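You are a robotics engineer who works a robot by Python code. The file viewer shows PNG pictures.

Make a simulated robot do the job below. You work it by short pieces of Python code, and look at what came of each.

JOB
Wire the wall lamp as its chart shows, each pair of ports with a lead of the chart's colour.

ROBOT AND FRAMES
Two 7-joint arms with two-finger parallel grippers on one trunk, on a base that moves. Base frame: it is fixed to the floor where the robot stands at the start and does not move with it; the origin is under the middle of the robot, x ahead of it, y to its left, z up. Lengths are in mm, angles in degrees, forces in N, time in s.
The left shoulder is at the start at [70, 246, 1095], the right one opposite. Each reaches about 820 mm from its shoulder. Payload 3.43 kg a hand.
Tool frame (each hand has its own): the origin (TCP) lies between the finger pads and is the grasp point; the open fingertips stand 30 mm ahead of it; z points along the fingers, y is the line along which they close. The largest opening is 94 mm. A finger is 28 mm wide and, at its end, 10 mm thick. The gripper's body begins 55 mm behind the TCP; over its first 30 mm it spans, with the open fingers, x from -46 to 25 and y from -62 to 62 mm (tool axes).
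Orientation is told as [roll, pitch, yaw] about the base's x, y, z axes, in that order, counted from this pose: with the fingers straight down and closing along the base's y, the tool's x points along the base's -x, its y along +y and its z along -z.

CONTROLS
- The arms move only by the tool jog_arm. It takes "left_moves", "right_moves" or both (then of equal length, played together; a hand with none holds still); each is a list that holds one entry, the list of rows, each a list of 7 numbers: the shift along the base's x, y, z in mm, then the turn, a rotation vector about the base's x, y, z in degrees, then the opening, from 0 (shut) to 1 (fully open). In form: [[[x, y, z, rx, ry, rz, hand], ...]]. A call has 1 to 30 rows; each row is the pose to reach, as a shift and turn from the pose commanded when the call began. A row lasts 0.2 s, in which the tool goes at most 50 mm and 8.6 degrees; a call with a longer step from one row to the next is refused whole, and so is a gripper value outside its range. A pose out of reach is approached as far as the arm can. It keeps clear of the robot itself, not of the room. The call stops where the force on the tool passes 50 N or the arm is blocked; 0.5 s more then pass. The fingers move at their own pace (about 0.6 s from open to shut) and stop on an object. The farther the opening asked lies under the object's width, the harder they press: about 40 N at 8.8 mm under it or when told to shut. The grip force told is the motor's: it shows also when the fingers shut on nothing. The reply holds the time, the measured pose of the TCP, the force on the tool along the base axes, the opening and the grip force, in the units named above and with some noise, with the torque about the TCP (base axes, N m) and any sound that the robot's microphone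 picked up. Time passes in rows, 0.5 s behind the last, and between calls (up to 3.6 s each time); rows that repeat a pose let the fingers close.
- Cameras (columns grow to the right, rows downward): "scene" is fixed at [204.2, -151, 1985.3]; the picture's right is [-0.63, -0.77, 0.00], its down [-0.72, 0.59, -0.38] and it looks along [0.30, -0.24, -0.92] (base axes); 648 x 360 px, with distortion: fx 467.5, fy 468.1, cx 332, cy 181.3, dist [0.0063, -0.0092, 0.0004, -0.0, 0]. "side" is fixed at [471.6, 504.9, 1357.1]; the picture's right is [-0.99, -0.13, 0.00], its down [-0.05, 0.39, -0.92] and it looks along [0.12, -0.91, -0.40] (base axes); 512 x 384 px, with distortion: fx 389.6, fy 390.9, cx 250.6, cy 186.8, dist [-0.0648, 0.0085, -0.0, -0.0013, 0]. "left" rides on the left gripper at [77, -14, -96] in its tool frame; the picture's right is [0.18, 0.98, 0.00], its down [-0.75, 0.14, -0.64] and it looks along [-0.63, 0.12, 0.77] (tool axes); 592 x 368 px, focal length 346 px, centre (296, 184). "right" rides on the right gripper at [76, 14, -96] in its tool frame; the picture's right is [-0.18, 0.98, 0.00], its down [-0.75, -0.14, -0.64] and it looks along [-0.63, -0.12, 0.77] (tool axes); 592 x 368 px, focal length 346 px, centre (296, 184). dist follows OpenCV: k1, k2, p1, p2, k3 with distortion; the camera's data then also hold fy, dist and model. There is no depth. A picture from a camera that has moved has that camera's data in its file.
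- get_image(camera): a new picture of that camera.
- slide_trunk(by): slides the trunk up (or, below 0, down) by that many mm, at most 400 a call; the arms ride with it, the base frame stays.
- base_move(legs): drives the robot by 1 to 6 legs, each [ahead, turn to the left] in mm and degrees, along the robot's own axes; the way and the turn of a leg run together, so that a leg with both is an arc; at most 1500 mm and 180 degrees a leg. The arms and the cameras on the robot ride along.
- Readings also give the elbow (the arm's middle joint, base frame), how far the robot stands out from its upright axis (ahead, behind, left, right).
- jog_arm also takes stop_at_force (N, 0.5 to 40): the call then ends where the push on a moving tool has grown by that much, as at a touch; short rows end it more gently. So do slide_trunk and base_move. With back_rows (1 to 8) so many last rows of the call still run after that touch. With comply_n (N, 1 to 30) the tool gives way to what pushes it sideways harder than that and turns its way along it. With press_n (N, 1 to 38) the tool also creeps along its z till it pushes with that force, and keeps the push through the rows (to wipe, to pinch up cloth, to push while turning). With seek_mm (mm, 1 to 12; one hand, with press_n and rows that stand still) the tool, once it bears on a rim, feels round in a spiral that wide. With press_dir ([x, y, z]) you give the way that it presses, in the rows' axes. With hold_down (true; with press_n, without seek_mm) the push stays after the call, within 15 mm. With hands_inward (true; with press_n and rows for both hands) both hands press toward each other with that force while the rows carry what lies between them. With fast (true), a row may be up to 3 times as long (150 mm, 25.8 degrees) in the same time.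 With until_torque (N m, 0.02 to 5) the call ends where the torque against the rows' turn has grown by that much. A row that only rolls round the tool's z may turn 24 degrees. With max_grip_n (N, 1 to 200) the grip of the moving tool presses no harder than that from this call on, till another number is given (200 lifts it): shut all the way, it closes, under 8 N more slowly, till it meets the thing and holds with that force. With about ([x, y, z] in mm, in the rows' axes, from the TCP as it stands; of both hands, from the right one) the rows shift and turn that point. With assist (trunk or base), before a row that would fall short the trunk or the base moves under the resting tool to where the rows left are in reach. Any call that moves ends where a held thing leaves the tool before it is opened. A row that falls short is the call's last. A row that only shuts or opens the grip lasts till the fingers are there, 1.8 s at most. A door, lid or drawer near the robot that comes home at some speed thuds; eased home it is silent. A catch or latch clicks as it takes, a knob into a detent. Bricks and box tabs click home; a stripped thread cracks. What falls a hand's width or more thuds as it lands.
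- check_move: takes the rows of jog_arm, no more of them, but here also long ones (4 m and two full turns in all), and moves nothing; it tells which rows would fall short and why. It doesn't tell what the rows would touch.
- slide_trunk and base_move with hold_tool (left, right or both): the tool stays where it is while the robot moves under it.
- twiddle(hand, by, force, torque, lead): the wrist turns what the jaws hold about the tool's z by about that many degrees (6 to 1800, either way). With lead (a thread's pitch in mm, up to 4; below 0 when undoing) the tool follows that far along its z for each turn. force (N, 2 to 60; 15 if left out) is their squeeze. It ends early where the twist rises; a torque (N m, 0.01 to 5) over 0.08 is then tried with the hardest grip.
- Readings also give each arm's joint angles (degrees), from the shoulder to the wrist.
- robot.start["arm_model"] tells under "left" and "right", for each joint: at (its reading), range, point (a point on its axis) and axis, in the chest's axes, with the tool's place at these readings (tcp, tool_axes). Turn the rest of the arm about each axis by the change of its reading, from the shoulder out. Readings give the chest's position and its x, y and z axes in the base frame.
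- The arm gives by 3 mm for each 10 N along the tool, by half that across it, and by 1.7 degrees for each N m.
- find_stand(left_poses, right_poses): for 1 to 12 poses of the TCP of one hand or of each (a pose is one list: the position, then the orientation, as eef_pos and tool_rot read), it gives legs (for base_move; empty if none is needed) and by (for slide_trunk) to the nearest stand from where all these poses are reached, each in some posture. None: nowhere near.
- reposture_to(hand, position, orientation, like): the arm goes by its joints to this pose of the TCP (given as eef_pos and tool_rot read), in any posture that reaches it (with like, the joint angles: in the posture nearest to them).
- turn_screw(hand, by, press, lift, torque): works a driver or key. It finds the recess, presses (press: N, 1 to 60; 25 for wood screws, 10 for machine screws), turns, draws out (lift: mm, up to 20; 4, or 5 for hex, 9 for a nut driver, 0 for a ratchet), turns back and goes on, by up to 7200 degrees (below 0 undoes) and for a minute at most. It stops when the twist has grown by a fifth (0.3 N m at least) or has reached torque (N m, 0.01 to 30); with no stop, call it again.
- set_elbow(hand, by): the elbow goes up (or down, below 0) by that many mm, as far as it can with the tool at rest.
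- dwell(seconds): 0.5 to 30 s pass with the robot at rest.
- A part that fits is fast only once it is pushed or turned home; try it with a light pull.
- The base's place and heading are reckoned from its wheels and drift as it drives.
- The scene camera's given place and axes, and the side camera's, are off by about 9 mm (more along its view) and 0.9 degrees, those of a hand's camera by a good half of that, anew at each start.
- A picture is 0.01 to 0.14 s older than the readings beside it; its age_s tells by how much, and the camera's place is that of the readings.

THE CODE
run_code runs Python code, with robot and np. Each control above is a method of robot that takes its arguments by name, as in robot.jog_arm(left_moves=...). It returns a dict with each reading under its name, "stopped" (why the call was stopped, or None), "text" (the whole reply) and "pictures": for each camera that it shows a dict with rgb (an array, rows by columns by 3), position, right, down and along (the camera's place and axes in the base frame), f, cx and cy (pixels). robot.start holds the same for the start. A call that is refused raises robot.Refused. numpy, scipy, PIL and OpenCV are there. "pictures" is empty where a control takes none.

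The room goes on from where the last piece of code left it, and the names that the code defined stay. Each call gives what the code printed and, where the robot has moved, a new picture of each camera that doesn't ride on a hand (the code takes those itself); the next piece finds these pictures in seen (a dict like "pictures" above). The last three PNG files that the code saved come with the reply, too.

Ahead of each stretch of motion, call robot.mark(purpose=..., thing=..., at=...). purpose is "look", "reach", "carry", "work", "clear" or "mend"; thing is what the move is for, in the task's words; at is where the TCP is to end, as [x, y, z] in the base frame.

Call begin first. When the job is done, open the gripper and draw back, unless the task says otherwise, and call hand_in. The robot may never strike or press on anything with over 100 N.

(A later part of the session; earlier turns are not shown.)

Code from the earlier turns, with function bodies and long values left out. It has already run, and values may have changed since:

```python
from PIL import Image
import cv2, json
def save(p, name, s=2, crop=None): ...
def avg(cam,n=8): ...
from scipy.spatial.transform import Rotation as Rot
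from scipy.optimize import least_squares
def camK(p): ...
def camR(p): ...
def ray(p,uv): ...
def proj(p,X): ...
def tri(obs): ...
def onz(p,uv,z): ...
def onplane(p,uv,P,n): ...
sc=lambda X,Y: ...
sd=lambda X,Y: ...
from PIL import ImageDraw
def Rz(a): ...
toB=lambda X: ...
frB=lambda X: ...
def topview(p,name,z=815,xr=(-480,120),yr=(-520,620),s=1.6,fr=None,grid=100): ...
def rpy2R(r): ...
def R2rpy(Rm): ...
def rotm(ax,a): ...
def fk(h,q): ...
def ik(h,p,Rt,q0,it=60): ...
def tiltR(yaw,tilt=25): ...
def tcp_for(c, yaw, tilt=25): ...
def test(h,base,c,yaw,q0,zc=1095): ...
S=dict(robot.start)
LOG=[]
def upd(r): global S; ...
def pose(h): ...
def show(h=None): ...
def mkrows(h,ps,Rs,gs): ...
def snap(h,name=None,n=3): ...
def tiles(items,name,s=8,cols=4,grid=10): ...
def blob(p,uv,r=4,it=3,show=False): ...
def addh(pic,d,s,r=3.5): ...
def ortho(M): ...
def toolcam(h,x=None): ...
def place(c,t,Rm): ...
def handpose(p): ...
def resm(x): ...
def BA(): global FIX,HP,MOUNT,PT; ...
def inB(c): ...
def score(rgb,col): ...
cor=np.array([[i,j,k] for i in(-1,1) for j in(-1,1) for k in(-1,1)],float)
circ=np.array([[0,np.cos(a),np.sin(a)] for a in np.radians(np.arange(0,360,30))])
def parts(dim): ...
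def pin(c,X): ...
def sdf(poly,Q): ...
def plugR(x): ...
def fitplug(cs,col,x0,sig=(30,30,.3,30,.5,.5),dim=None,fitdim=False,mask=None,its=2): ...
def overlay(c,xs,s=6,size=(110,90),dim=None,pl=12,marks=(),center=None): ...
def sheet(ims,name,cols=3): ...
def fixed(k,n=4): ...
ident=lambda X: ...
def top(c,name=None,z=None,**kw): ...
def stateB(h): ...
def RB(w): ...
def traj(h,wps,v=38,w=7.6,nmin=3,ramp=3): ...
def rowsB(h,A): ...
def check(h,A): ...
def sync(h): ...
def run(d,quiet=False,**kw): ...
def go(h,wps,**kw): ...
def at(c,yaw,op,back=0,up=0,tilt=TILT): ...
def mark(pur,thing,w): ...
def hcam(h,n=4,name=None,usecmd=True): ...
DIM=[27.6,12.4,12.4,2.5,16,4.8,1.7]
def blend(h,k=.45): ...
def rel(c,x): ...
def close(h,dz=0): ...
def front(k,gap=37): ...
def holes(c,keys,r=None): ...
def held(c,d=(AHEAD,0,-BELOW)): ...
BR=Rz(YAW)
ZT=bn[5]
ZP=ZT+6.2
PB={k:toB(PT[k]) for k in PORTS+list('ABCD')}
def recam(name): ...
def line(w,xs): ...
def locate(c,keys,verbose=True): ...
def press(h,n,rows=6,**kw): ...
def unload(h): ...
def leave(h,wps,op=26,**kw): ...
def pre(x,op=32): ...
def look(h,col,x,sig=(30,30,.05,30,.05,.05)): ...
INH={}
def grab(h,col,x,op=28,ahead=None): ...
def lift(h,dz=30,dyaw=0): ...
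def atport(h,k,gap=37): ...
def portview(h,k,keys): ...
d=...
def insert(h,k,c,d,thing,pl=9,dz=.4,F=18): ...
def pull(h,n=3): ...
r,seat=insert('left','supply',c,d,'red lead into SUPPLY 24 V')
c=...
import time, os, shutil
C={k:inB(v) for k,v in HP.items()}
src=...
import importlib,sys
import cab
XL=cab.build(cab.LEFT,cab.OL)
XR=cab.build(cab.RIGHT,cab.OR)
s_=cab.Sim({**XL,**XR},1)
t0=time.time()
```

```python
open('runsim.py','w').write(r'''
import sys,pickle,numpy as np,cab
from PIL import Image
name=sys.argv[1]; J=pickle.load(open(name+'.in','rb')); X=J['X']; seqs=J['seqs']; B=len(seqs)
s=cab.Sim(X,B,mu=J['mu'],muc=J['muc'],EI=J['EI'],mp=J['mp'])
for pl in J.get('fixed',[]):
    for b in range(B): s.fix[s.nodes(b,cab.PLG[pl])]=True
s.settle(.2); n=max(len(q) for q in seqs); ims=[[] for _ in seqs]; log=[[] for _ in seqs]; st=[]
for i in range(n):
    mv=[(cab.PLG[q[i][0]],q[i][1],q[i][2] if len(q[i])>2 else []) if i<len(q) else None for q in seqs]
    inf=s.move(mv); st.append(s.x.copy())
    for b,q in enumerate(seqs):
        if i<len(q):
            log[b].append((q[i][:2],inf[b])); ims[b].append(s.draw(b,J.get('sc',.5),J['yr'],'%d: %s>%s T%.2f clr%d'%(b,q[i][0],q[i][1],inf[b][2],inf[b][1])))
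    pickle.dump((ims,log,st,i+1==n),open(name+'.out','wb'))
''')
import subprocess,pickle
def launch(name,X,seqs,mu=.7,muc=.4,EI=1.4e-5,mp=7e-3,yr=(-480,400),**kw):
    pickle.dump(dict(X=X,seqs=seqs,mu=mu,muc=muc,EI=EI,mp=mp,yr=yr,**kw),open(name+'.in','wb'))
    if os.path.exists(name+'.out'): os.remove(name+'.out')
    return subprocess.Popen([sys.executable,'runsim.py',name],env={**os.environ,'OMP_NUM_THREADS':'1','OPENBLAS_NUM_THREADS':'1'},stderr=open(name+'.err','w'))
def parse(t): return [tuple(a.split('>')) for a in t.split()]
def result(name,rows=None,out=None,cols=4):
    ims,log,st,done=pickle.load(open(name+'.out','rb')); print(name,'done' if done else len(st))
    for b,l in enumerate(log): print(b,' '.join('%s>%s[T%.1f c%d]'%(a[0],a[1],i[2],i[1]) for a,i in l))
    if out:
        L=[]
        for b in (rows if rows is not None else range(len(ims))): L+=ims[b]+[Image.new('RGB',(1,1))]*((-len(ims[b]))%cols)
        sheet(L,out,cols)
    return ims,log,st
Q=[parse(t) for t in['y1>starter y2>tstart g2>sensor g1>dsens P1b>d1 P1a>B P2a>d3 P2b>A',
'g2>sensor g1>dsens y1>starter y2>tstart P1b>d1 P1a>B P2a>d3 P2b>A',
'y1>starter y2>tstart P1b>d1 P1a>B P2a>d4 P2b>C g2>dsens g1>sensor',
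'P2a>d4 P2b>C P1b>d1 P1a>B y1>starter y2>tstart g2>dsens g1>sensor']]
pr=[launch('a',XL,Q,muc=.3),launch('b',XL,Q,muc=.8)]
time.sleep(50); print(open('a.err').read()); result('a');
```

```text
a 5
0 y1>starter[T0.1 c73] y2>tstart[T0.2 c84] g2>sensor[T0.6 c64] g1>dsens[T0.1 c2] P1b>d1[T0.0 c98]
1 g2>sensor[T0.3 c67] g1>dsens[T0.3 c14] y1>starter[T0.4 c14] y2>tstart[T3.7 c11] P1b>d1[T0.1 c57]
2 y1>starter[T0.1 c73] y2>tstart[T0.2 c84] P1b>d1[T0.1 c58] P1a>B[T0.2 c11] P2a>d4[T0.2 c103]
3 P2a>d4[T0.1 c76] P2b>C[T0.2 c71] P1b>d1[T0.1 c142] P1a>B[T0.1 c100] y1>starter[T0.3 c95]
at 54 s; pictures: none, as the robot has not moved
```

```python
[p.wait() for p in pr]; result('a',out='sa.png'); result('b',out='sb.png');
```

```text
a done
0 y1>starter[T0.1 c73] y2>tstart[T0.2 c84] g2>sensor[T0.6 c64] g1>dsens[T0.1 c2] P1b>d1[T0.0 c98] P1a>B[T0.1 c54] P2a>d3[T0.1 c85] P2b>A[T0.1 c133]
1 g2>sensor[T0.3 c67] g1>dsens[T0.3 c14] y1>starter[T0.4 c14] y2>tstart[T3.7 c11] P1b>d1[T0.1 c57] P1a>B[T0.1 c12] P2a>d3[T0.1 c87] P2b>A[T0.1 c20]
2 y1>starter[T0.1 c73] y2>tstart[T0.2 c84] P1b>d1[T0.1 c58] P1a>B[T0.2 c11] P2a>d4[T0.2 c103] P2b>C[T0.4 c106] g2>dsens[T0.2 c32] g1>sensor[T2.6 c10]
3 P2a>d4[T0.1 c76] P2b>C[T0.2 c71] P1b>d1[T0.1 c142] P1a>B[T0.1 c100] y1>starter[T0.3 c95] y2>tstart[T0.4 c49] g2>dsens[T0.7 c10] g1>sensor[T3.0 c8]
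b done
0 y1>starter[T0.2 c73] y2>tstart[T0.2 c85] g2>sensor[T0.7 c60] g1>dsens[T0.1 c11] P1b>d1[T0.0 c16] P1a>B[T0.1 c69] P2a>d3[T0.1 c86] P2b>A[T0.1 c132]
1 g2>sensor[T0.3 c67] g1>dsens[T0.3 c13] y1>starter[T0.6 c27] y2>tstart[T4.3 c13] P1b>d1[T0.1 c74] P1a>B[T0.2 c17] P2a>d3[T0.1 c48] P2b>A[T0.2 c6]
2 y1>starter[T0.2 c73] y2>tstart[T0.2 c85] P1b>d1[T0.1 c61] P1a>B[T0.2 c18] P2a>d4[T0.2 c112] P2b>C[T0.3 c141] g2>dsens[T0.2 c36] g1>sensor[T2.7 c14]
3 P2a>d4[T0.2 c75] P2b>C[T0.2 c73] P1b>d1[T0.1 c142] P1a>B[T0.1 c103] y1>starter[T0.3 c106] y2>tstart[T0.5 c42] g2>dsens[T0.3 c14] g1>sensor[T2.6 c17]
at 54 s; pictures: sa.png, sb.png
```

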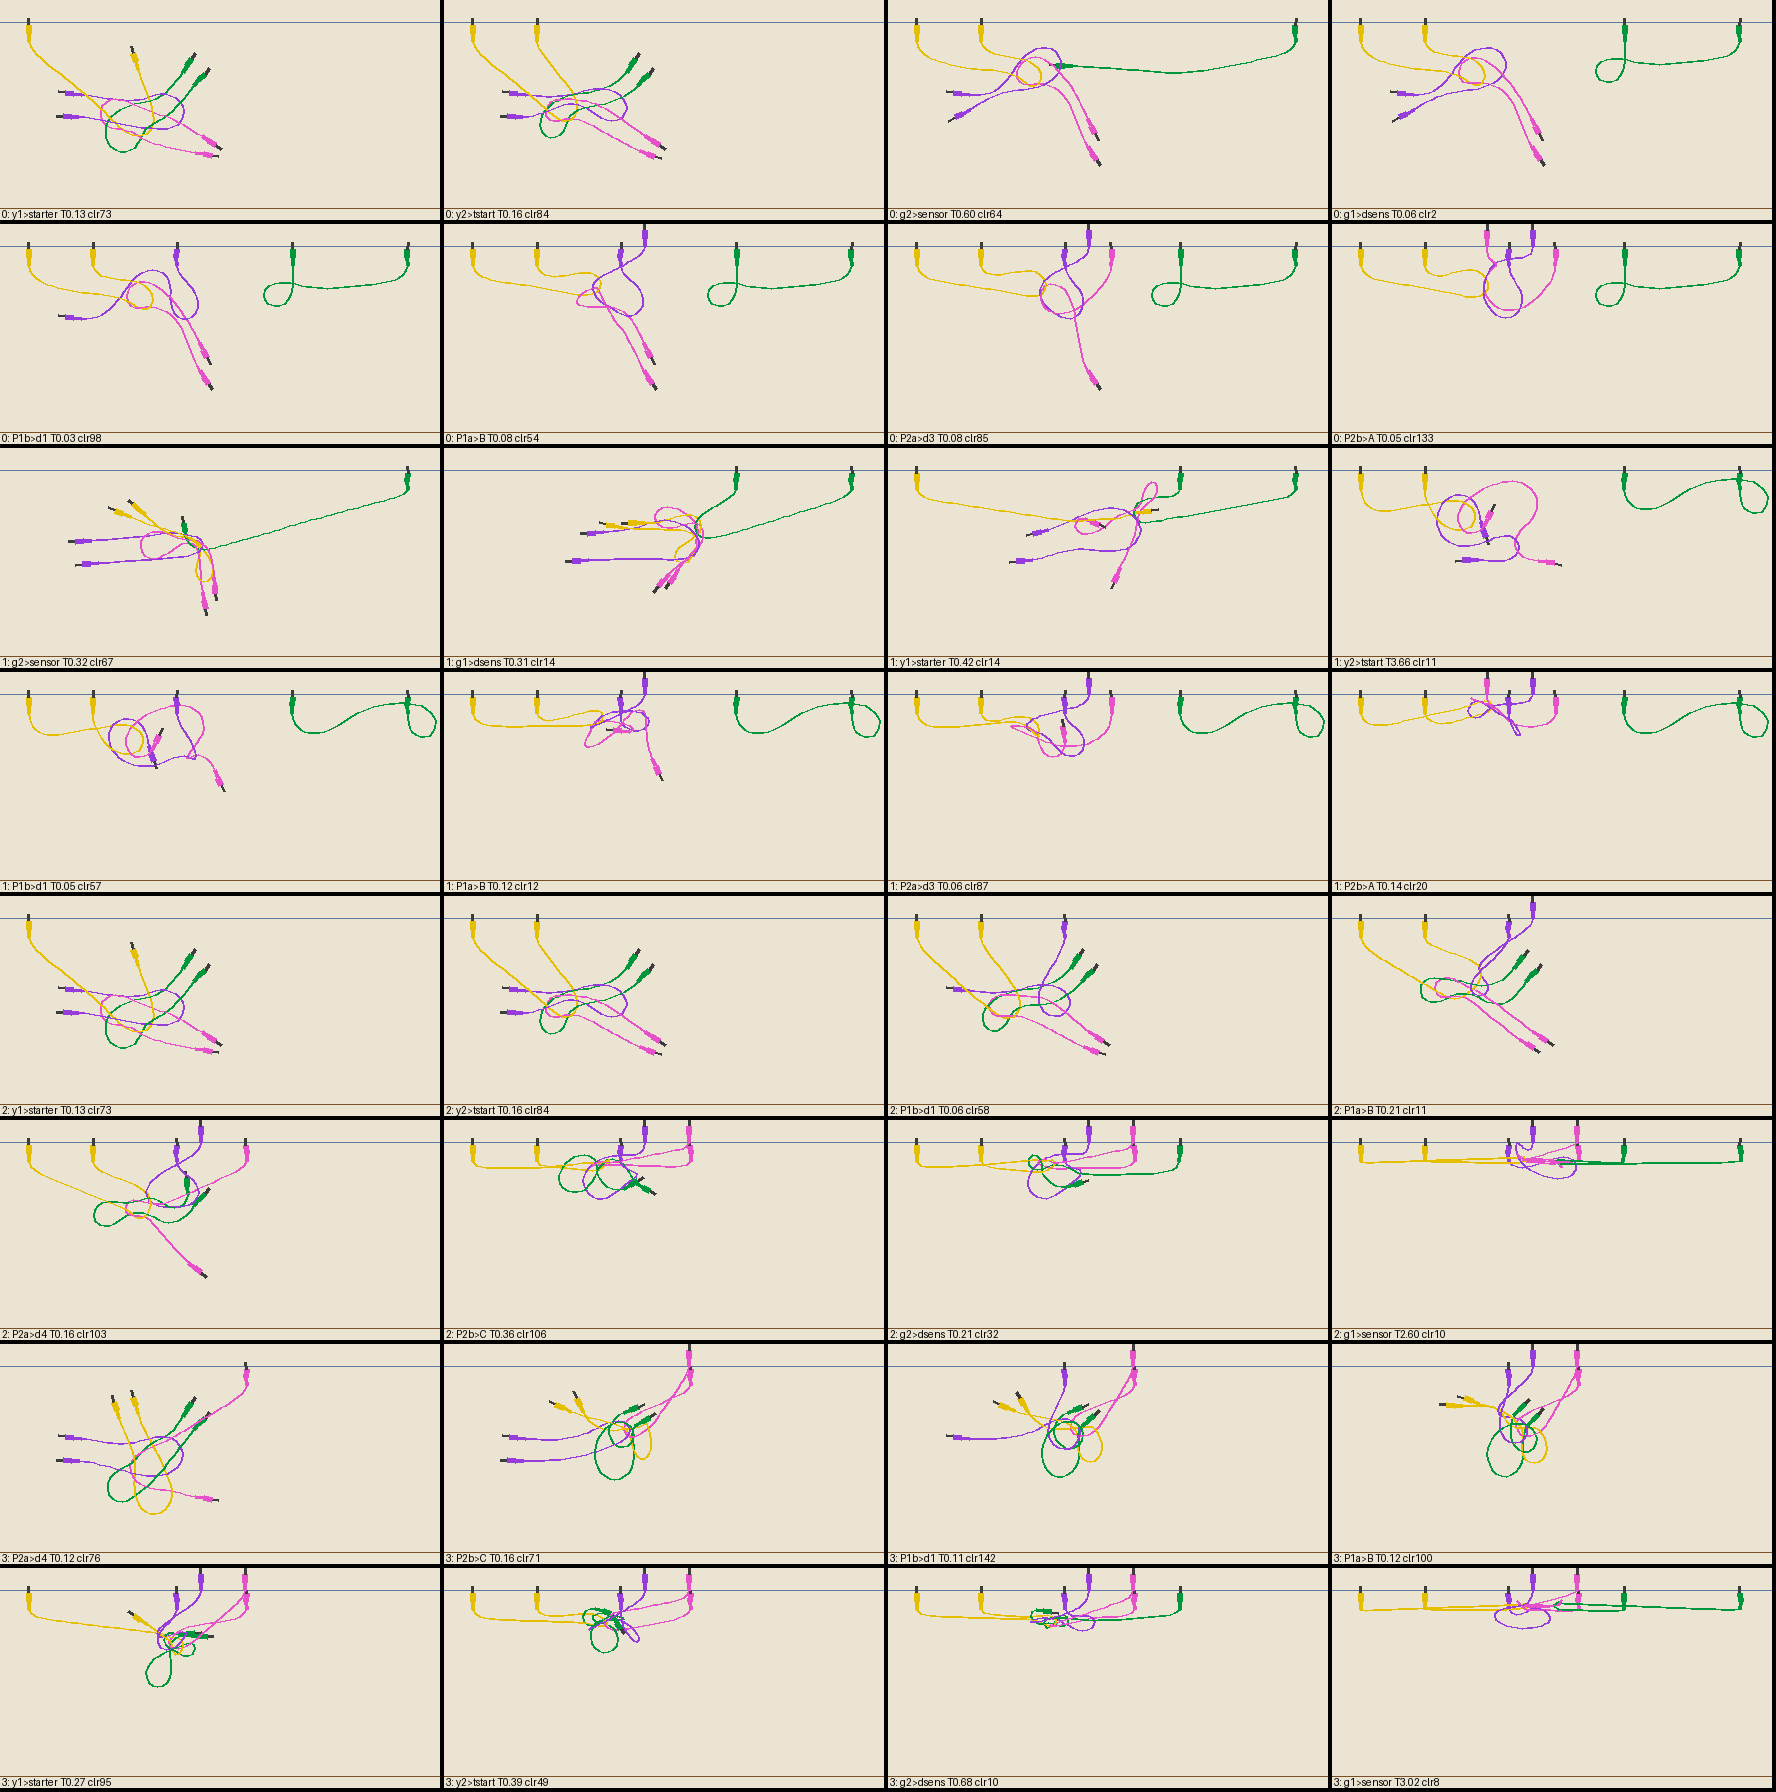

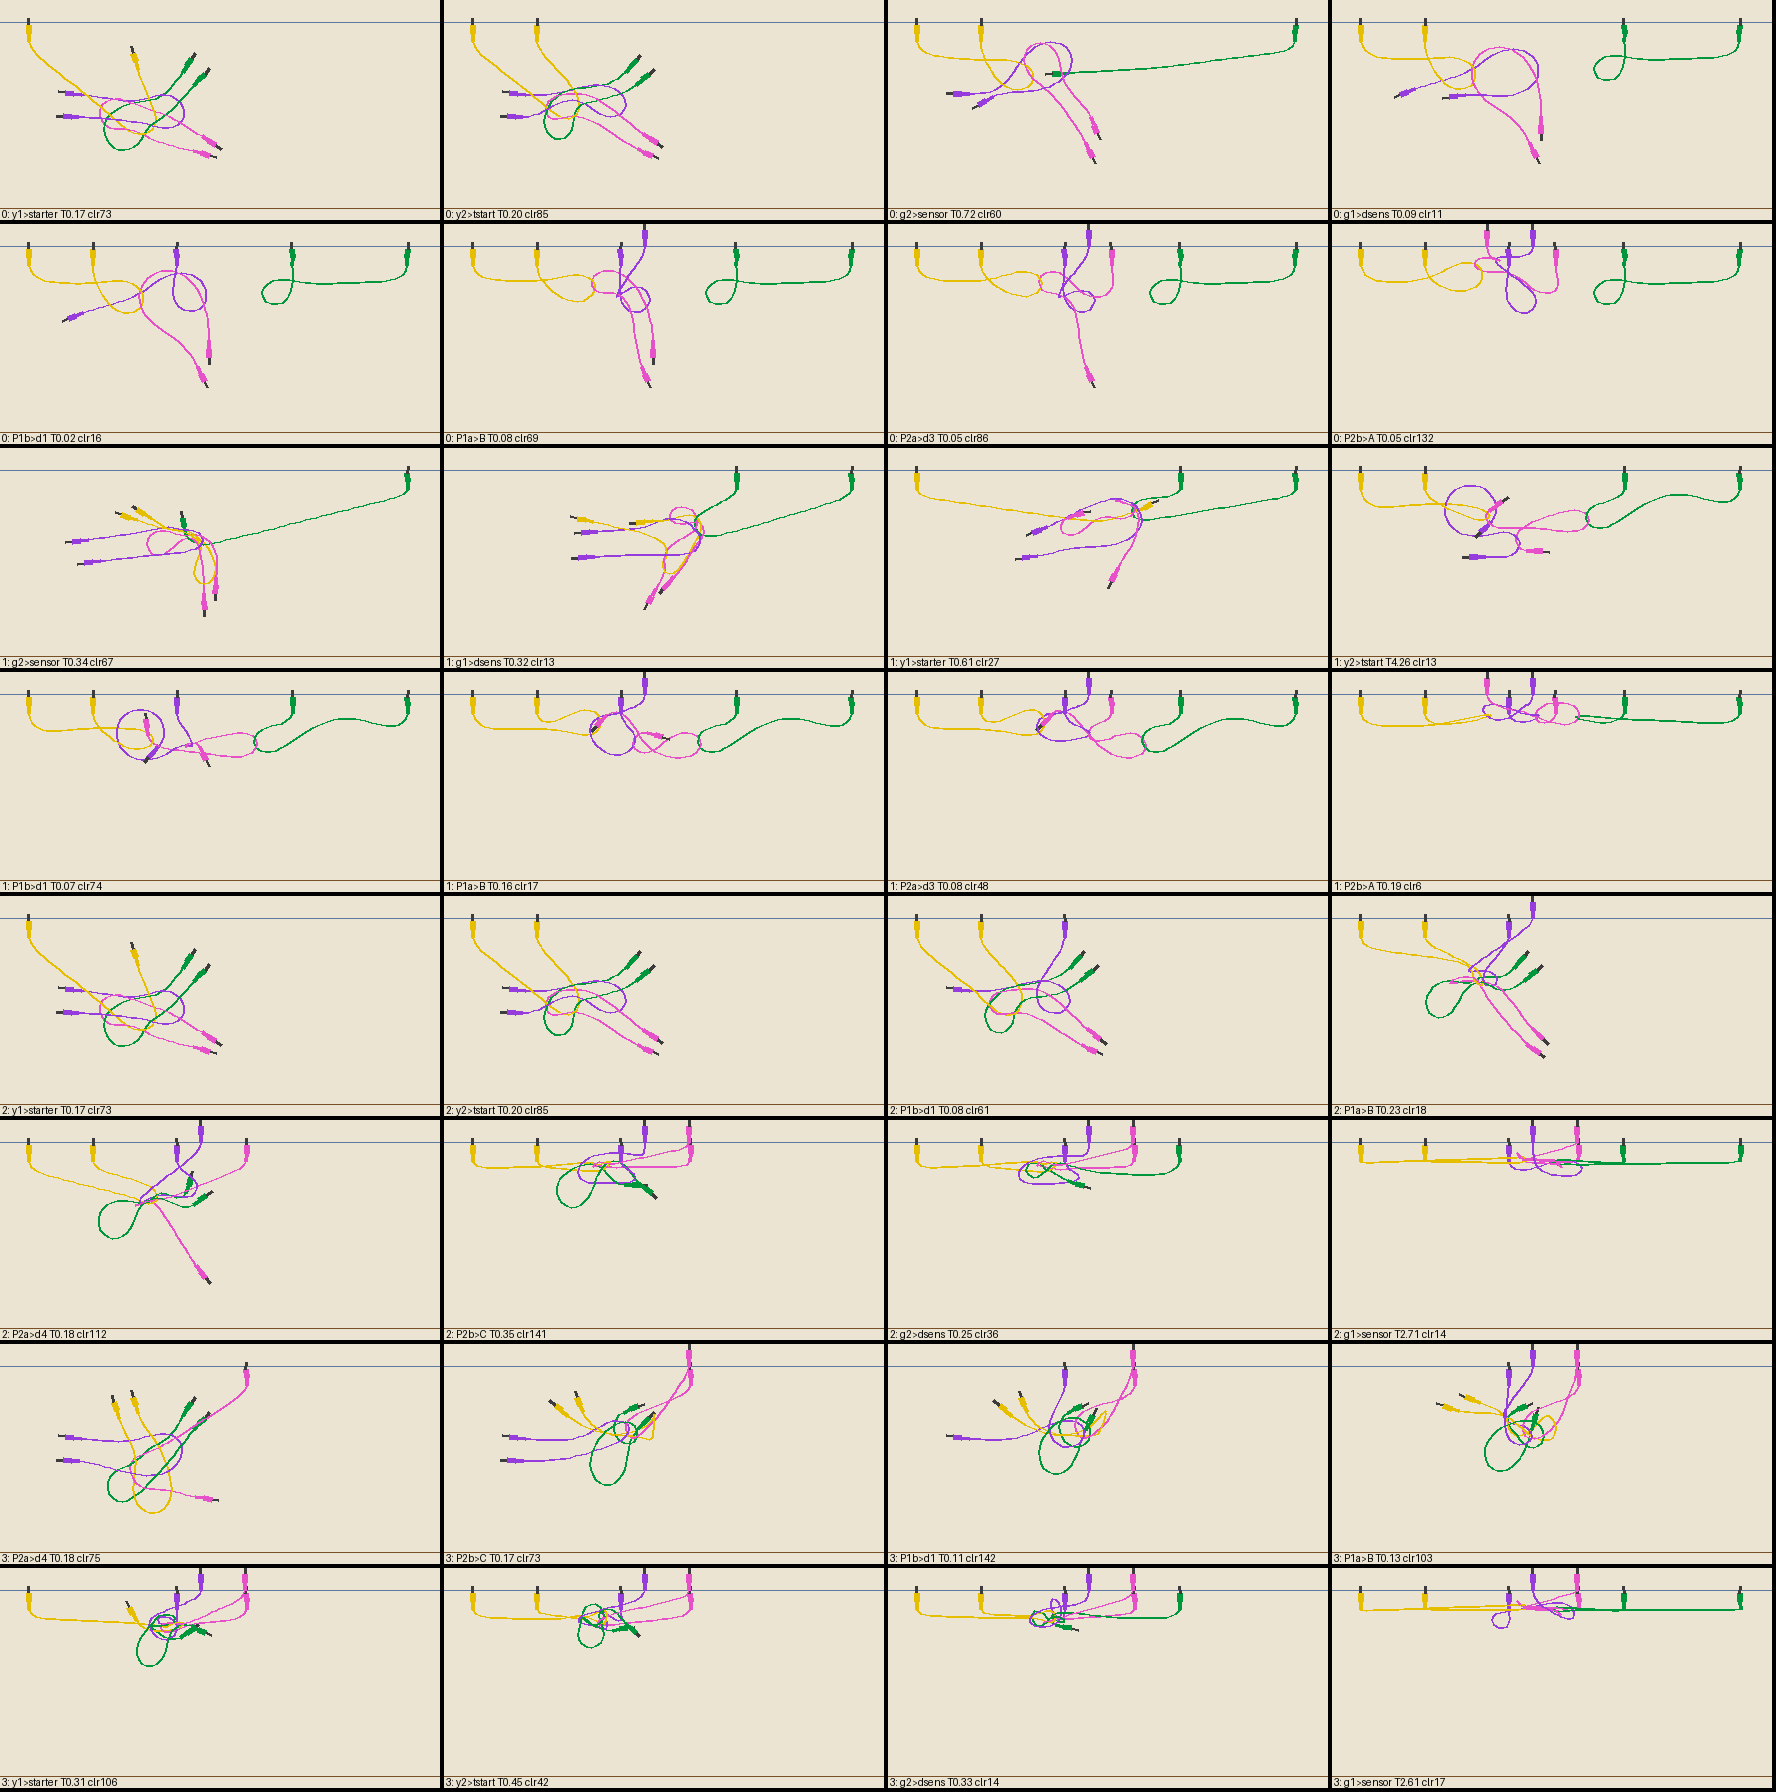

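```python
AHEAD=12.4; BELOW=27.6
unload('left'); x=np.array([-80.3,169.6,ZP,17,0,0])
A=leave('left',[at([-75,300,915],8,30),pre(x,30)]); check('left',A)
mark('reach','yellow lead',at(x,x[3],28)); run({'left':A}); blend('left')
c,x=look('left','yellow',x)
```

```text
13 every row is in reach
left err [-1.6  0.1  1.5] [ 0.   0.  -0.5]
left B [-101.4  163.7  909.1] rpyB [  0.  -20.   16.5] F(B) [0.1 0.3 0.3] open 29.6 grip 0.1 q [116, 25, 59, 102, -69, -79, 114]
t 57.8 stopped None
["left joints allow a turn about the tool's z of: [290.0, -100.0]"]
plug [-82.12 170.2  824.97  16.25  -0.     0.01] rms 0.236 rel (array([ 20.17,   0.54, -84.8 ]), np.float64(-0.307630270284335))
at 58 s; pictures: scene, side, left.png, t.png
```

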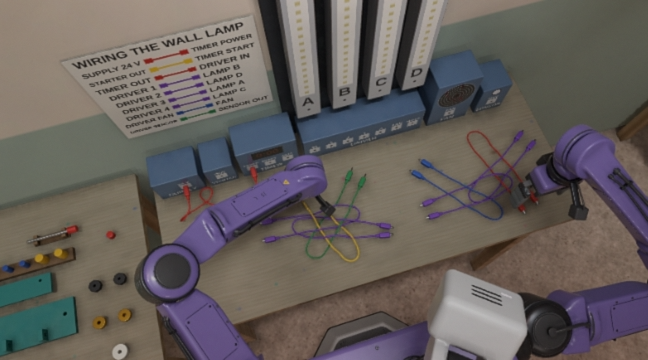

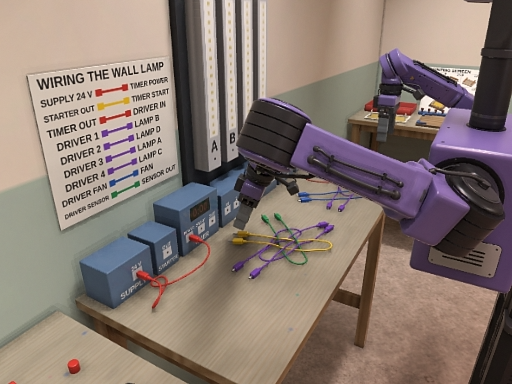

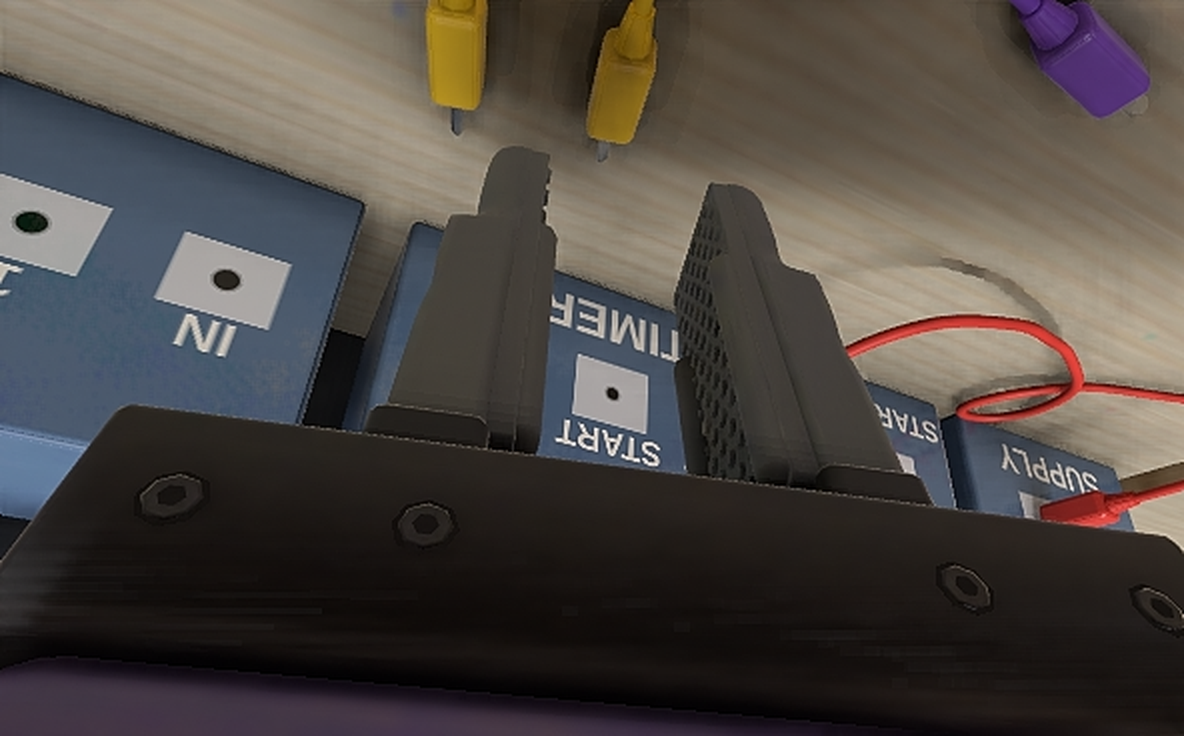

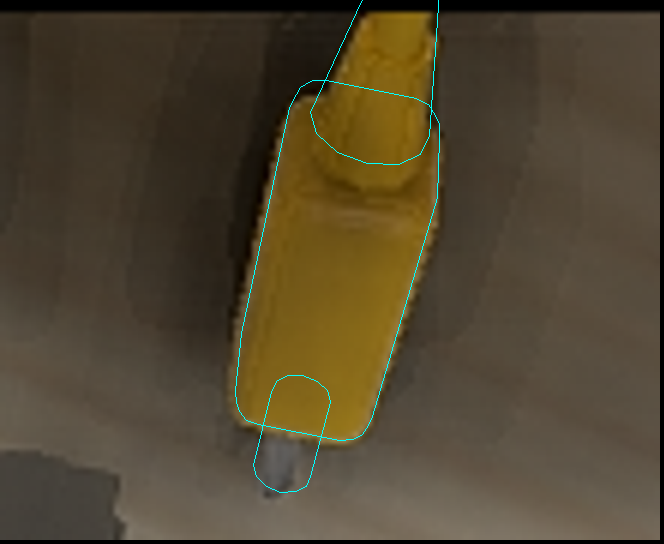

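```python
PINS={'red':(9.,2.75),'purple':(9.,2.75),'blue':(9.,2.75),'yellow':(13.,1.75),'green':(13.,1.75)}
def lowest(x,col):
    pl,pr=PINS[col]; q=np.r_[parts(DIM)[0],circ*pr+[DIM[0]/2+pl-1,0,0]]; return (q@plugR(x).T)[:,2].min()+x[2]
def fitplug(cs,col,x0,sig=(30,30,.3,30,.5,.5),dim=None,fitdim=False,its=2,rest=None,tips=None):
    dim=np.array(DIM if dim is None else dim,float); x0=np.array(x0,float); cs=cs if isinstance(cs,list) else [cs]
    nc=len(cs); z=np.r_[x0,np.zeros(2*(nc-1))]; nz=len(z)
    if fitdim: z=np.r_[z,dim]
    offs=lambda z:np.r_[0,0,z[6:nz]].reshape(-1,2)
    for it,(band,soft) in enumerate([(12,3.),(4,.7)][-its:]):
        data=[]
        for c,o in zip(cs,offs(z)):
            ps=[pin(c,q@plugR(z).T+z[:3])+o for q in parts(z[nz:] if fitdim else dim)]; a=np.vstack(ps)
            lo=np.clip(a.min(0)-band-1,0,[591,367]).astype(int); hi=np.clip(a.max(0)+band+1,1,[592,368]).astype(int); hi=np.minimum(hi,c['rgb'].shape[1::-1])
            Y,X=np.mgrid[lo[1]:hi[1],lo[0]:hi[0]]; Q=np.c_[X.ravel(),Y.ravel()]+.5
            d=np.minimum(sdf(ps[0],Q),sdf(ps[1],Q)); k=abs(d)<band
            if 'occ' in c: k&=~c['occ'][Y.ravel(),X.ravel()]
            data.append((c,Q[k],score(c['rgb'][lo[1]:hi[1],lo[0]:hi[0]],col).ravel()[k]))
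        def f(z):
            dm=z[nz:] if fitdim else dim; r=[]; P_=[q@plugR(z).T+z[:3] for q in parts(dm)]
            for (c,Q,sv),o in zip(data,offs(z)):
                d=np.min([sdf(pin(c,q)+o,Q) for q in P_],0); r.append(1/(1+np.exp(np.clip(2*d/soft,-30,30)))-sv)
            r.append((z[:6]-x0)/np.array(sig)*.5); r.append(z[6:nz]/1.2*.5)
            if rest: r.append([(lowest(z,col)-ZT)/rest*.5])
            if fitdim: r.append((z[nz:]-dim)/3*.5)
            return np.concatenate(r)
        so_=least_squares(f,z,jac=lambda z:np.array([(f(z+.05*e)-f(z-.05*e))/.1 for e in np.eye(len(z))]).T,max_nfev=30); z=so_.x
    e=np.sqrt(np.mean(so_.fun**2)); fitplug.offs=offs(z)
    return (z[:6],z[nz:],e) if fitdim else (z[:6],e)
def overlay(c,xs,s=6,size=(110,90),dim=None,col='red',marks=(),center=None,gamma=.7,pl=None):
    dim=DIM if dim is None else dim; pl,pr=PINS[col]
    u=pin(c,np.array(xs[0][:3])) if center is None else center; x0,y0=int(u[0]-size[0]/2),int(u[1]-size[1]/2)
    im=Image.fromarray((255*(c['rgb']/255.)**gamma).astype(np.uint8)).crop((x0,y0,x0+size[0],y0+size[1])).resize((size[0]*s,size[1]*s),Image.BICUBIC); D=ImageDraw.Draw(im)
    for x in xs:
        pp=np.r_[circ*pr+[dim[0]/2,0,0],circ*pr+[dim[0]/2+pl-pr*.6,0,0],circ*pr*.5+[dim[0]/2+pl,0,0]]
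        for q in parts(dim)[:2]+(pp,):
            H=cv2.convexHull(((pin(c,q@plugR(x).T+x[:3])-[x0,y0])*s).astype(np.float32)).reshape(-1,2); D.line([tuple(a) for a in np.r_[H,H[:1]]],fill=(0,255,255))
    for m in marks:
        a=(np.array(m)-[x0,y0])*s; D.line([(a[0]-8,a[1]),(a[0]+8,a[1])],fill=(0,255,0)); D.line([(a[0],a[1]-8),(a[0],a[1]+8)],fill=(0,255,0))
    return im
FREE=(30,30,10,30,10,3)
ims=[]
for cs_ in([c],[c,C['L2'],C['L0']]):
    x1,e=fitplug(cs_,'yellow',x,sig=FREE,rest=.15); print(x1,e,fitplug.offs.ravel()); ims+=[overlay(k,[x1],col='yellow',size=(80,90),s=5) for k in cs_]
sheet(ims,'t.png',4)
```

```text
[-82.33 170.08 825.37  16.4   -1.46   2.46] 0.2326533781630864 [0. 0.]
[-82.64 169.9  826.    16.68  -4.25   2.8 ] 0.19063221775578704 [ 0.    0.    0.1   0.08 -0.62 -0.28]
at 58 s; pictures: t.png
```

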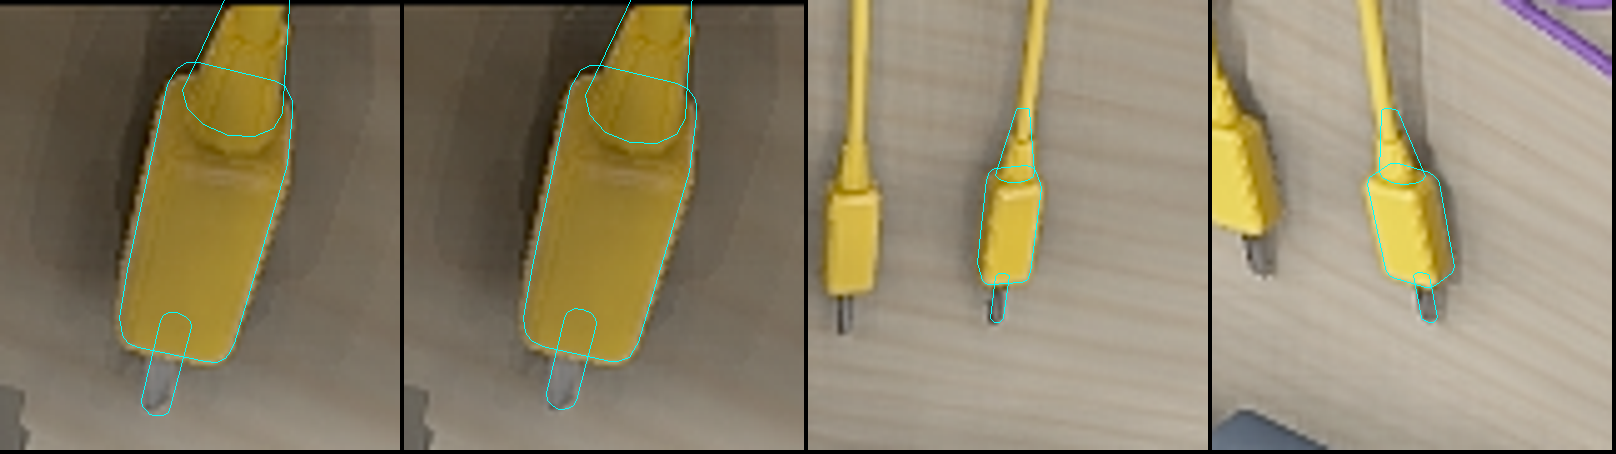

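```python
from scipy.ndimage import map_coordinates
DIM=[27.6,12.4,12.4,2.3,10,4.3,2.8]
sph=np.array([[np.cos(a)*np.cos(b),np.sin(a)*np.cos(b),np.sin(b)] for a in np.radians(np.arange(0,360,18)) for b in np.radians(np.arange(-90,91,18))])
circ=np.array([[0,np.cos(a),np.sin(a)] for a in np.radians(np.arange(0,360,18))])
def parts(dim):
    L,W,H,r,cl,r1,r2=dim
    body=(cor[:,None]*(np.array([L,W,H])/2-r)+r*sph[None]).reshape(-1,3)
    cone=np.r_[circ*r1+[-L/2,0,0],circ*r2+[-L/2-cl,0,0]]
    cab=np.r_[circ*2+[-L/2-cl,0,0],circ*2+[-L/2-cl-10,0,0]]
    return body,cone,cab
def outline(poly,step=1.):
    H=poly[cv2.convexHull(poly.astype(np.float32),returnPoints=False).ravel()]; H=np.r_[H,H[:1]]
    s=np.r_[0,np.cumsum(np.linalg.norm(np.diff(H,axis=0),axis=1))]; f=lambda u:np.c_[np.interp(u%s[-1],s,H[:,0]),np.interp(u%s[-1],s,H[:,1])]
    u=np.arange(0,s[-1],step); P=f(u); T=f(u+.7)-f(u-.7); Nn=np.c_[T[:,1],-T[:,0]]/np.linalg.norm(T,axis=1)[:,None]
    return P,Nn*np.sign(((P-P.mean(0))*Nn).sum())
def edges(c,col,polys):
    out=[]; img=c['rgb'].astype(float); Hh,Ww=img.shape[:2]; t=np.arange(-4,4.01,.25)
    for i in(0,1):
        P,Nn=outline(polys[i]); k=np.all([sdf(q,P)>1.3 for j,q in enumerate(polys) if j!=i],0); P,Nn=P[k],Nn[k]
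        Q=P[:,None]+t[None,:,None]*Nn[:,None]; k=(Q.min((1,2))>1)&(Q[...,0].max(1)<Ww-1)&(Q[...,1].max(1)<Hh-1); P,Nn,Q=P[k],Nn[k],Q[k]
        V=np.stack([map_coordinates(img[...,ch],[Q[...,1]-.5,Q[...,0]-.5],order=1) for ch in range(3)],-1); sv=score(V,col); E=[]
        for p,n_,v,s in zip(P,Nn,V,sv):
            j=[a for a in range(6,len(t)-7) if s[a]>=.5>s[a+1]]
            if not j: continue
            j=min(j,key=lambda a:abs(t[a])); a,b=v[j-6],v[j+7]; w=(v[j-6:j+8]-b)@(a-b)/((a-b)@(a-b)+1e-6)
            if np.linalg.norm(a-b)<18 or s[j-6]<.75 or s[j+7]>.35: continue
            E.append(p+n_*(t[j-6]-.125+.25*np.clip(w,0,1).sum()))
        out.append(np.array(E).reshape(-1,2))
    return out
def efit(cs,col,x0,sig=FREE,rest=.2,fitdim=None,dim=None,tips=None,its=3,keep=None):
    cs=cs if isinstance(cs,list) else [cs]; dim0=np.array(DIM if dim is None else dim,float); x0=np.array(x0,float); nz=4+2*len(cs)
    z=np.r_[x0,np.zeros(nz-6),dim0 if fitdim is not None else []]; offs=lambda z:np.r_[0,0,z[6:nz]].reshape(-1,2); D=lambda z:z[nz:] if fitdim is not None else dim0
    for it in range(its):
        E=[edges(c,col,[pin(c,q@plugR(z).T+z[:3])+o for q in parts(D(z))]) for c,o in zip(cs,offs(z))]
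        if keep: E=[[e[keep(e)] for e in ee] for ee in E]
        def f(z):
            P_=[q@plugR(z).T+z[:3] for q in parts(D(z))[:2]]
            r=[sdf(pin(c,q)+o,e)/.5 for c,o,ee in zip(cs,offs(z),E) for q,e in zip(P_,ee) if len(e)]; r=np.concatenate(r); f.n=len(r)
            r=[np.sign(r)*np.sqrt(2*np.log1p(r*r/2)),(z[:6]-x0)/np.array(sig),z[6:nz]/1.2]
            if rest: r.append([(lowest(z,col)-ZT)/rest])
            if fitdim is not None: r.append((z[nz:]-dim0)/np.array(fitdim))
            for i,uv in(tips or {}).items(): r.append((pin(cs[i],z[:3]+plugR(z)[:,0]*(DIM[0]/2+PINS[col][0]))+offs(z)[i]-uv)/.4)
            return np.concatenate(r)
        so_=least_squares(f,z,jac=lambda z:np.array([(f(z+.03*e)-f(z-.03*e))/.06 for e in np.eye(len(z))]).T,max_nfev=25); z=so_.x
    efit.E=E; efit.sd=np.sqrt(np.diag(np.linalg.pinv(so_.jac.T@so_.jac)))[:6]; efit.dim=D(z); efit.offs=offs(z)
    return z[:6],np.sqrt(np.mean(so_.fun[:f.n]**2))*.5
c3=recam('L3'); c4=recam('L4'); cd=fixed('SD')
xr_,e=efit([c4,c3],'red',[-301,292.3,ZP,-139.3,0,0],sig=(30,30,10,30,.02,.02),fitdim=[2]*7); print(xr_,e,efit.dim,efit.offs.ravel()); DR=efit.dim.copy()
ims=[overlay(k,[xr_],dim=DR,size=(80,100),s=5) for k in(c3,c4)]
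x1,e=efit([c,C['L2'],C['L0'],cd],'yellow',x1,dim=DR); print(x1,e,efit.sd,efit.offs.ravel())
x2,e=efit([c,C['L2'],C['L0'],cd],'yellow',x1,dim=DR,fitdim=[2]*7); print(x2,e,efit.sd,efit.dim)
x3,e=efit([c],'yellow',x1,dim=DR); print(x3,e,efit.sd)
ims+=[overlay(c,[x1],dim=DR,col='yellow',size=(80,100),s=5),overlay(cd,[x1],dim=DR,col='yellow',size=(40,50),s=10)]
sheet(ims,'t.png',4)
```

```text
[-300.34  292.96  824.93 -139.2     0.      0.  ] 0.33392750128145643 [27.89 12.29 11.7   2.47 10.07  4.34  2.94] [ 0.    0.   -1.95  1.37]
[-82.18 170.06 826.51  16.42  -6.28  -1.65] 0.29434937326718447 [0.17 0.09 0.23 0.14 0.59 0.67] [ 0.    0.    0.22 -0.43 -0.55 -0.7   0.71 -0.46]
[-81.98 170.16 826.34  16.6   -6.28   0.54] 0.2698567233011161 [0.21 0.1  0.24 0.16 0.74 1.02] [28.41 12.83 12.3   3.39  9.98  4.14  3.01]
[-82.19 170.04 826.37  16.29  -5.27  -3.58] 0.3208663540649941 [0.19 0.1  0.29 0.17 0.98 0.73]
at 58 s; pictures: t.png
```

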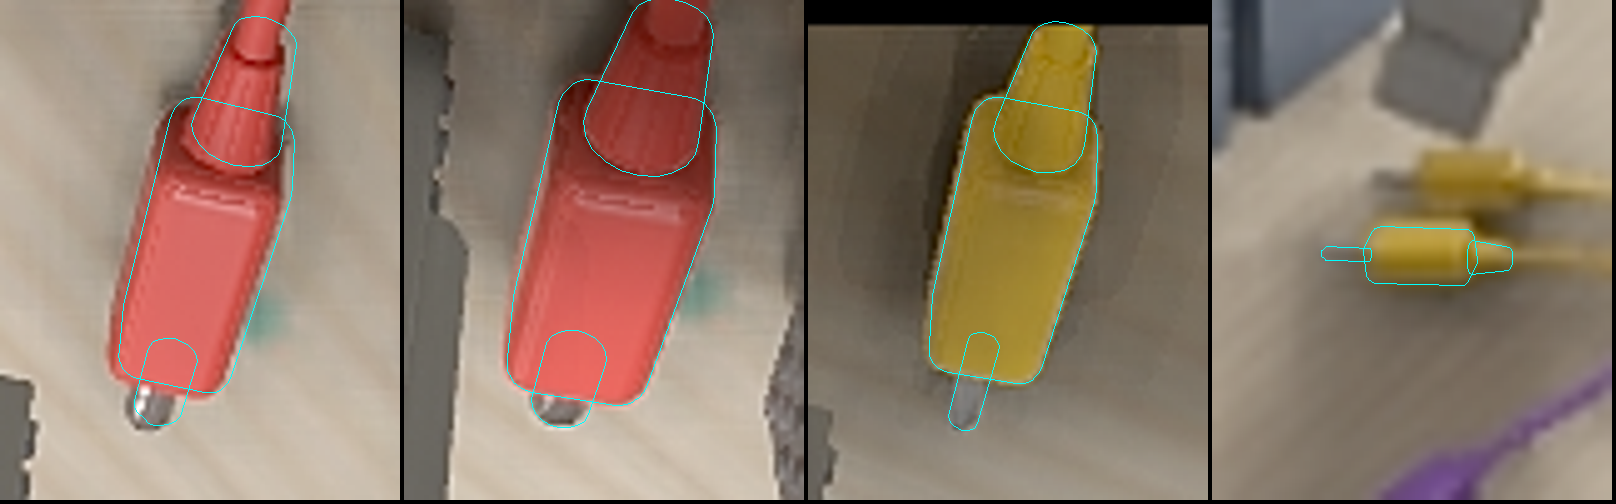

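```python
DIM=[27.9,12.4,12.0,2.5,10,4.3,2.9]
NOMI=np.array([-2.4,30.0,20.])   # plug centre in tool x, z and its angle
def hp(x,op,inh=NOMI,back=0,up=0):
    tilt=inh[2]+x[4]; Rm=rpy2R([0,-tilt,x[3]])
    return np.r_[np.array(x[:3],float)-Rm@[inh[0],0,inh[1]]-back*Rz(x[3])[:,0]+[0,0,up],x[3],tilt,0,op]
def inhand(c,x):
    t=c['R'].T@(x[:3]-c['tcp']); d=c['R'].T@plugR(x)[:,0]
    return np.array([t[0],t[2],np.degrees(np.arctan2(d[2],-d[0]))]),t[1],np.degrees(np.arcsin(d[1]))
def held(c,inh):
    a=np.radians(inh[2]); d=np.array([-np.cos(a),0,np.sin(a)]); yv=np.array([0,1.,0]); Rm=c['R']@np.c_[d,yv,np.cross(d,yv)]
    e=Rot.from_matrix(Rm).as_euler('xyz',degrees=True); return np.r_[c['tcp']+c['R']@[inh[0],0,inh[1]],e[2],-e[1],e[0]]
def pre(x,op=30): return hp(x,op,back=10,up=55)
def look(h,col,x,extra=(),rest=.2):
    c=hcam(h); x0=np.array(x,float); x1,e=fitplug(c,col,x0,sig=(30,30,.05,30,.05,.05)); x1[4:]=x0[4:]
    x2,e=efit([c,*extra],col,x1,sig=(30,30,10,30,10,8),rest=rest); print('plug',x2,'rms',round(e,2),'sd',efit.sd,'n',[len(a) for a in efit.E[0]])
    save(c,h+'.png',2); sheet([overlay(c,[x2],col=col)],'t.png'); return c,x2
def down(h,col,x,cpre,op=28,deep=0,rest=.3,roll=0):
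    inh=NOMI-[0,deep,0]; g=hp(x,op,inh); g[5]=roll
    low=g[2]-(30*np.cos(np.radians(g[4]))+14*abs(np.sin(np.radians(g[4]))))-ZT
    if low<.5: g[2]+=.5-low
    g1=g.copy(); g1[2]+=22; mark('reach',col+' lead',g)
    r=go(h,[g1,g],v=20,quiet=True); blend(h)
    c=hcam(h); x2,e=efit([c,cpre],col,x,sig=(30,30,10,30,10,8),rest=rest); ih,dy,da=inhand(c,x2)
    print('plug',x2,'rms',round(e,2),'sd',efit.sd,'offs',efit.offs[1],'| in hand',ih,'side',round(dy,1),'skew',round(da,1),'F',S[h+'_contact_force'],r['stopped'])
    INH[h]=ih; down.im=overlay(c,[x2],col=col,size=(130,120),s=5); return c,x2
def shut(h,col):
    w=stateB(h); w[6]=0; run({h:np.array([w]*3)},quiet=True); blend(h,.3); print('opening',S[h+'_opening'],S[h+'_finger_force'])
    c2=hcam(h); sheet([down.im,overlay(c2,[held(c2,INH[h])],col=col,size=(130,120),s=5)],'g.png'); return 10<S[h+'_opening']<13.5
def hq(h,p,yaw,pitch=0): return hp([*p,yaw,pitch],0,INH[h])
def atport(h,k,gap=38): return hq(h,PB[k]+[-gap,0,0],0)
def portview(h,k,keys,col):
    c=hcam(h); t=locate(c,keys); save(c,h+'.png',2)
    c2=dict(c); c2['position']=c['position']+t-c['tcp']; c2['tcp']=t
    xh=held(c2,INH[h]); tip=xh[:3]+plugR(xh)[:,0]*(14+PINS[col][0]); print('plug',xh,'tip-hole',(tip-PB[k]).round(2))
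    sheet([overlay(c2,[xh],col=col,size=(150,130),s=6,gamma=.6,marks=[pin(c2,PB[k])]+[pin(c2,PB[k]+[0,a,b]) for a in(-14,14) for b in(-11.3,11.5)])],'t.png')
    return c2,tip-PB[k]
_run=run
def run(d,quiet=False,**kw):
    import io,contextlib
    b=io.StringIO()
    with contextlib.redirect_stdout(b): r=_run(d,quiet=quiet,**kw)
    import re
    t=re.sub(r'"(left|right) joints allow a turn[^"]*"(, )?','',b.getvalue()).replace('[]\n','')
    print(t,end=''); return r
cpre=c; x=x1.copy(); x[5]=0
c,x=down('left','yellow',x,cpre,deep=1.)
shut('left','yellow')
```

```text
plug [-84.01 169.62 825.96  16.68  -6.63   2.62] rms 0.49 sd [0.29 0.15 0.34 0.13 0.51 0.6 ] offs [-0.89  3.33] | in hand [-1.75 30.09 20.22] side 2.6 skew 0.4 F [0.3, -0.4, 0.2] None
opening 11.4 40.0
at 61 s; pictures: scene, side, g.png
```

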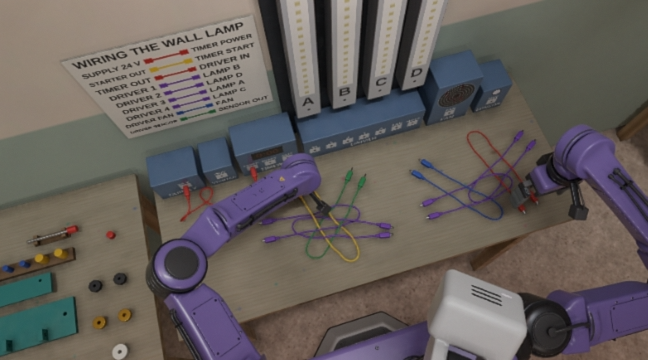

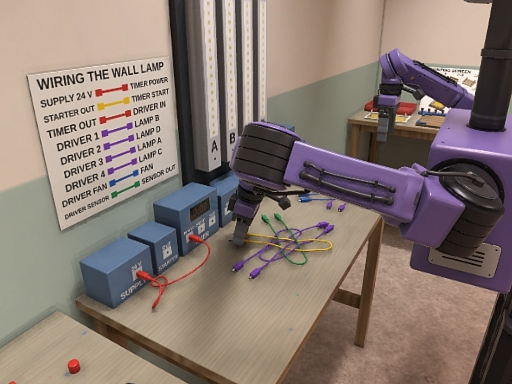

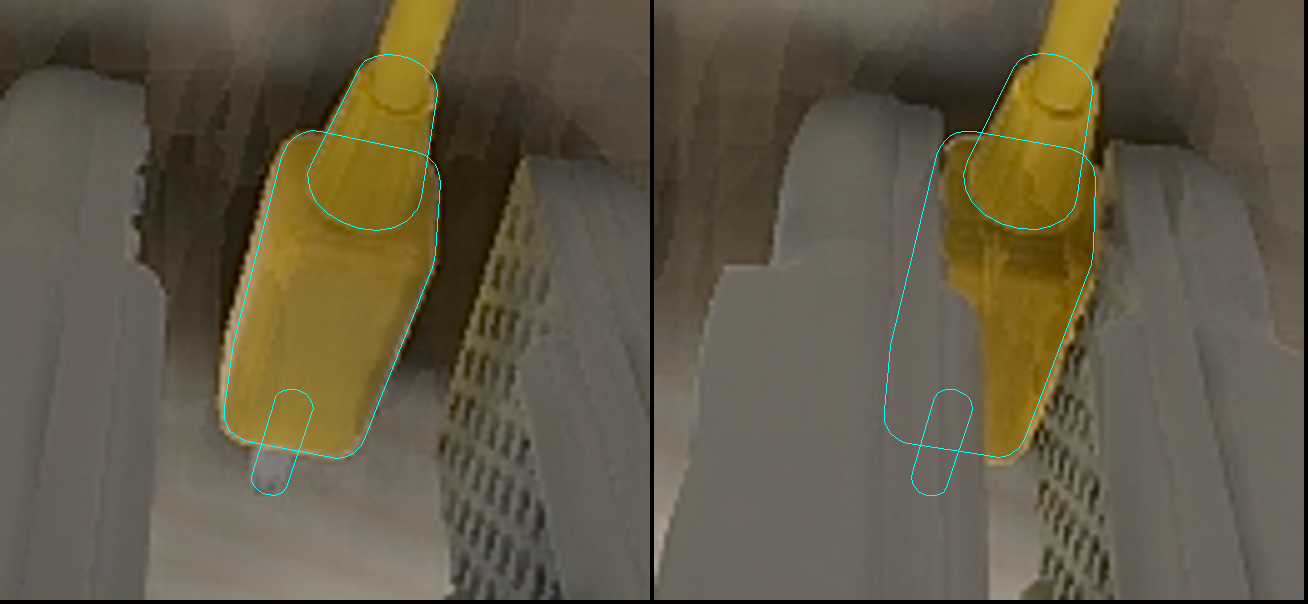

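```python
def efit(cs,col,x0,sig=FREE,rest=.2,fitdim=None,dim=None,tips=None,its=3,keep=None,osd=1.5):
    cs=cs if isinstance(cs,list) else [cs]; dim0=np.array(DIM if dim is None else dim,float); x0=np.array(x0,float); nc=len(cs); nz=4+2*nc
    z=np.r_[x0,np.zeros(nz-6),np.zeros(nc),dim0 if fitdim is not None else []]; offs=lambda z:np.r_[0,0,z[6:nz]].reshape(-1,2); D=lambda z:z[nz+nc:] if fitdim is not None else dim0
    for it in range(its):
        E=[edges(c,col,[pin(c,q@plugR(z).T+z[:3])+o for q in parts(D(z))]) for c,o in zip(cs,offs(z))]
        if keep: E=[[e[keep(e)] for e in ee] for ee in E]
        def f(z):
            P_=[q@plugR(z).T+z[:3] for q in parts(D(z))[:2]]
            r=[(sdf(pin(c,q)+o,e)-b)/.5 for c,o,ee,b in zip(cs,offs(z),E,z[nz:nz+nc]) for q,e in zip(P_,ee) if len(e)]; r=np.concatenate(r); f.n=len(r)
            r=[np.sign(r)*np.sqrt(2*np.log1p(r*r/2))*.6,(z[:6]-x0)/np.array(sig),z[6:nz]/osd,z[nz:nz+nc]/.5]
            if rest: r.append([(lowest(z,col)-ZT)/rest])
            if fitdim is not None: r.append((z[nz+nc:]-dim0)/np.array(fitdim))
            for i,uv in(tips or {}).items(): r.append((pin(cs[i],z[:3]+plugR(z)[:,0]*(DIM[0]/2+PINS[col][0]))+offs(z)[i]-uv)/.4)
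            return np.concatenate(r)
        so_=least_squares(f,z,jac=lambda z:np.array([(f(z+.03*e)-f(z-.03*e))/.06 for e in np.eye(len(z))]).T,max_nfev=25); z=so_.x
    efit.E=E; efit.sd=np.sqrt(np.diag(np.linalg.pinv(so_.jac.T@so_.jac)))[:6]; efit.dim=D(z); efit.offs=offs(z); efit.bias=z[nz:nz+nc]
    return z[:6],np.sqrt(np.mean(so_.fun[:f.n]**2))*.5/.6
for l in LOG[-3:]: print(toB(l['left_eef_pos']),R2rpy(BR.T@rpy2R(l['left_tool_rot'])))
print(c['tcp'],cpre['tcp'],stateB('left'))
ims=[]
for kw in[dict(),dict(osd=4),dict(rest=None,osd=1)]:
    x2,e=efit([c,cpre],'yellow',x,sig=(30,30,10,30,10,8),**{'rest':.3,**kw}); print(x2,round(e,2),efit.sd,efit.offs[1],efit.bias,inhand(c,x2)); ims.append(overlay(c,[x2],col='yellow',size=(80,100),s=7))
sheet(ims,'t.png')
```

```text
[-101.39  163.75  909.1 ] [  0.   -20.    16.49]
[-91.92 164.71 854.7 ] [ -0.3  -13.5   16.39]
[-91.79 164.65 854.3 ] [ -0.2  -13.5   16.39]
[-91.74 164.82 854.81] [-101.3   163.94  909.77] [-91.53 165.75 854.35  16.4   13.59  -0.15   0.  ]
[-83.88 169.58 825.95  16.6   -5.39   2.44] 0.47 [0.35 0.18 0.44 0.29 1.29 1.23] [-0.6   2.86] [-0.47  0.11] (array([-1.86, 30.13, 18.99]), np.float64(2.508348960759296), np.float64(0.3113655505852413))
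[-83.99 169.53 826.07  16.59  -5.92   2.57] 0.48 [0.34 0.18 0.39 0.24 0.9  1.16] [-0.65  3.07] [-0.43  0.09] (array([-1.77, 29.98, 19.52]), np.float64(2.4892929917748474), np.float64(0.30935108634288316))
[-79.07 171.87 820.79  16.66  -3.8    1.55] 0.44 [1.82 0.94 2.15 0.3  1.55 1.27] [-0.57  1.  ] [-0.11  0.64] (array([-5.76, 36.37, 17.4 ]), np.float64(3.3783247150106934), np.float64(0.3655414213250956))
at 61 s; pictures: t.png
```

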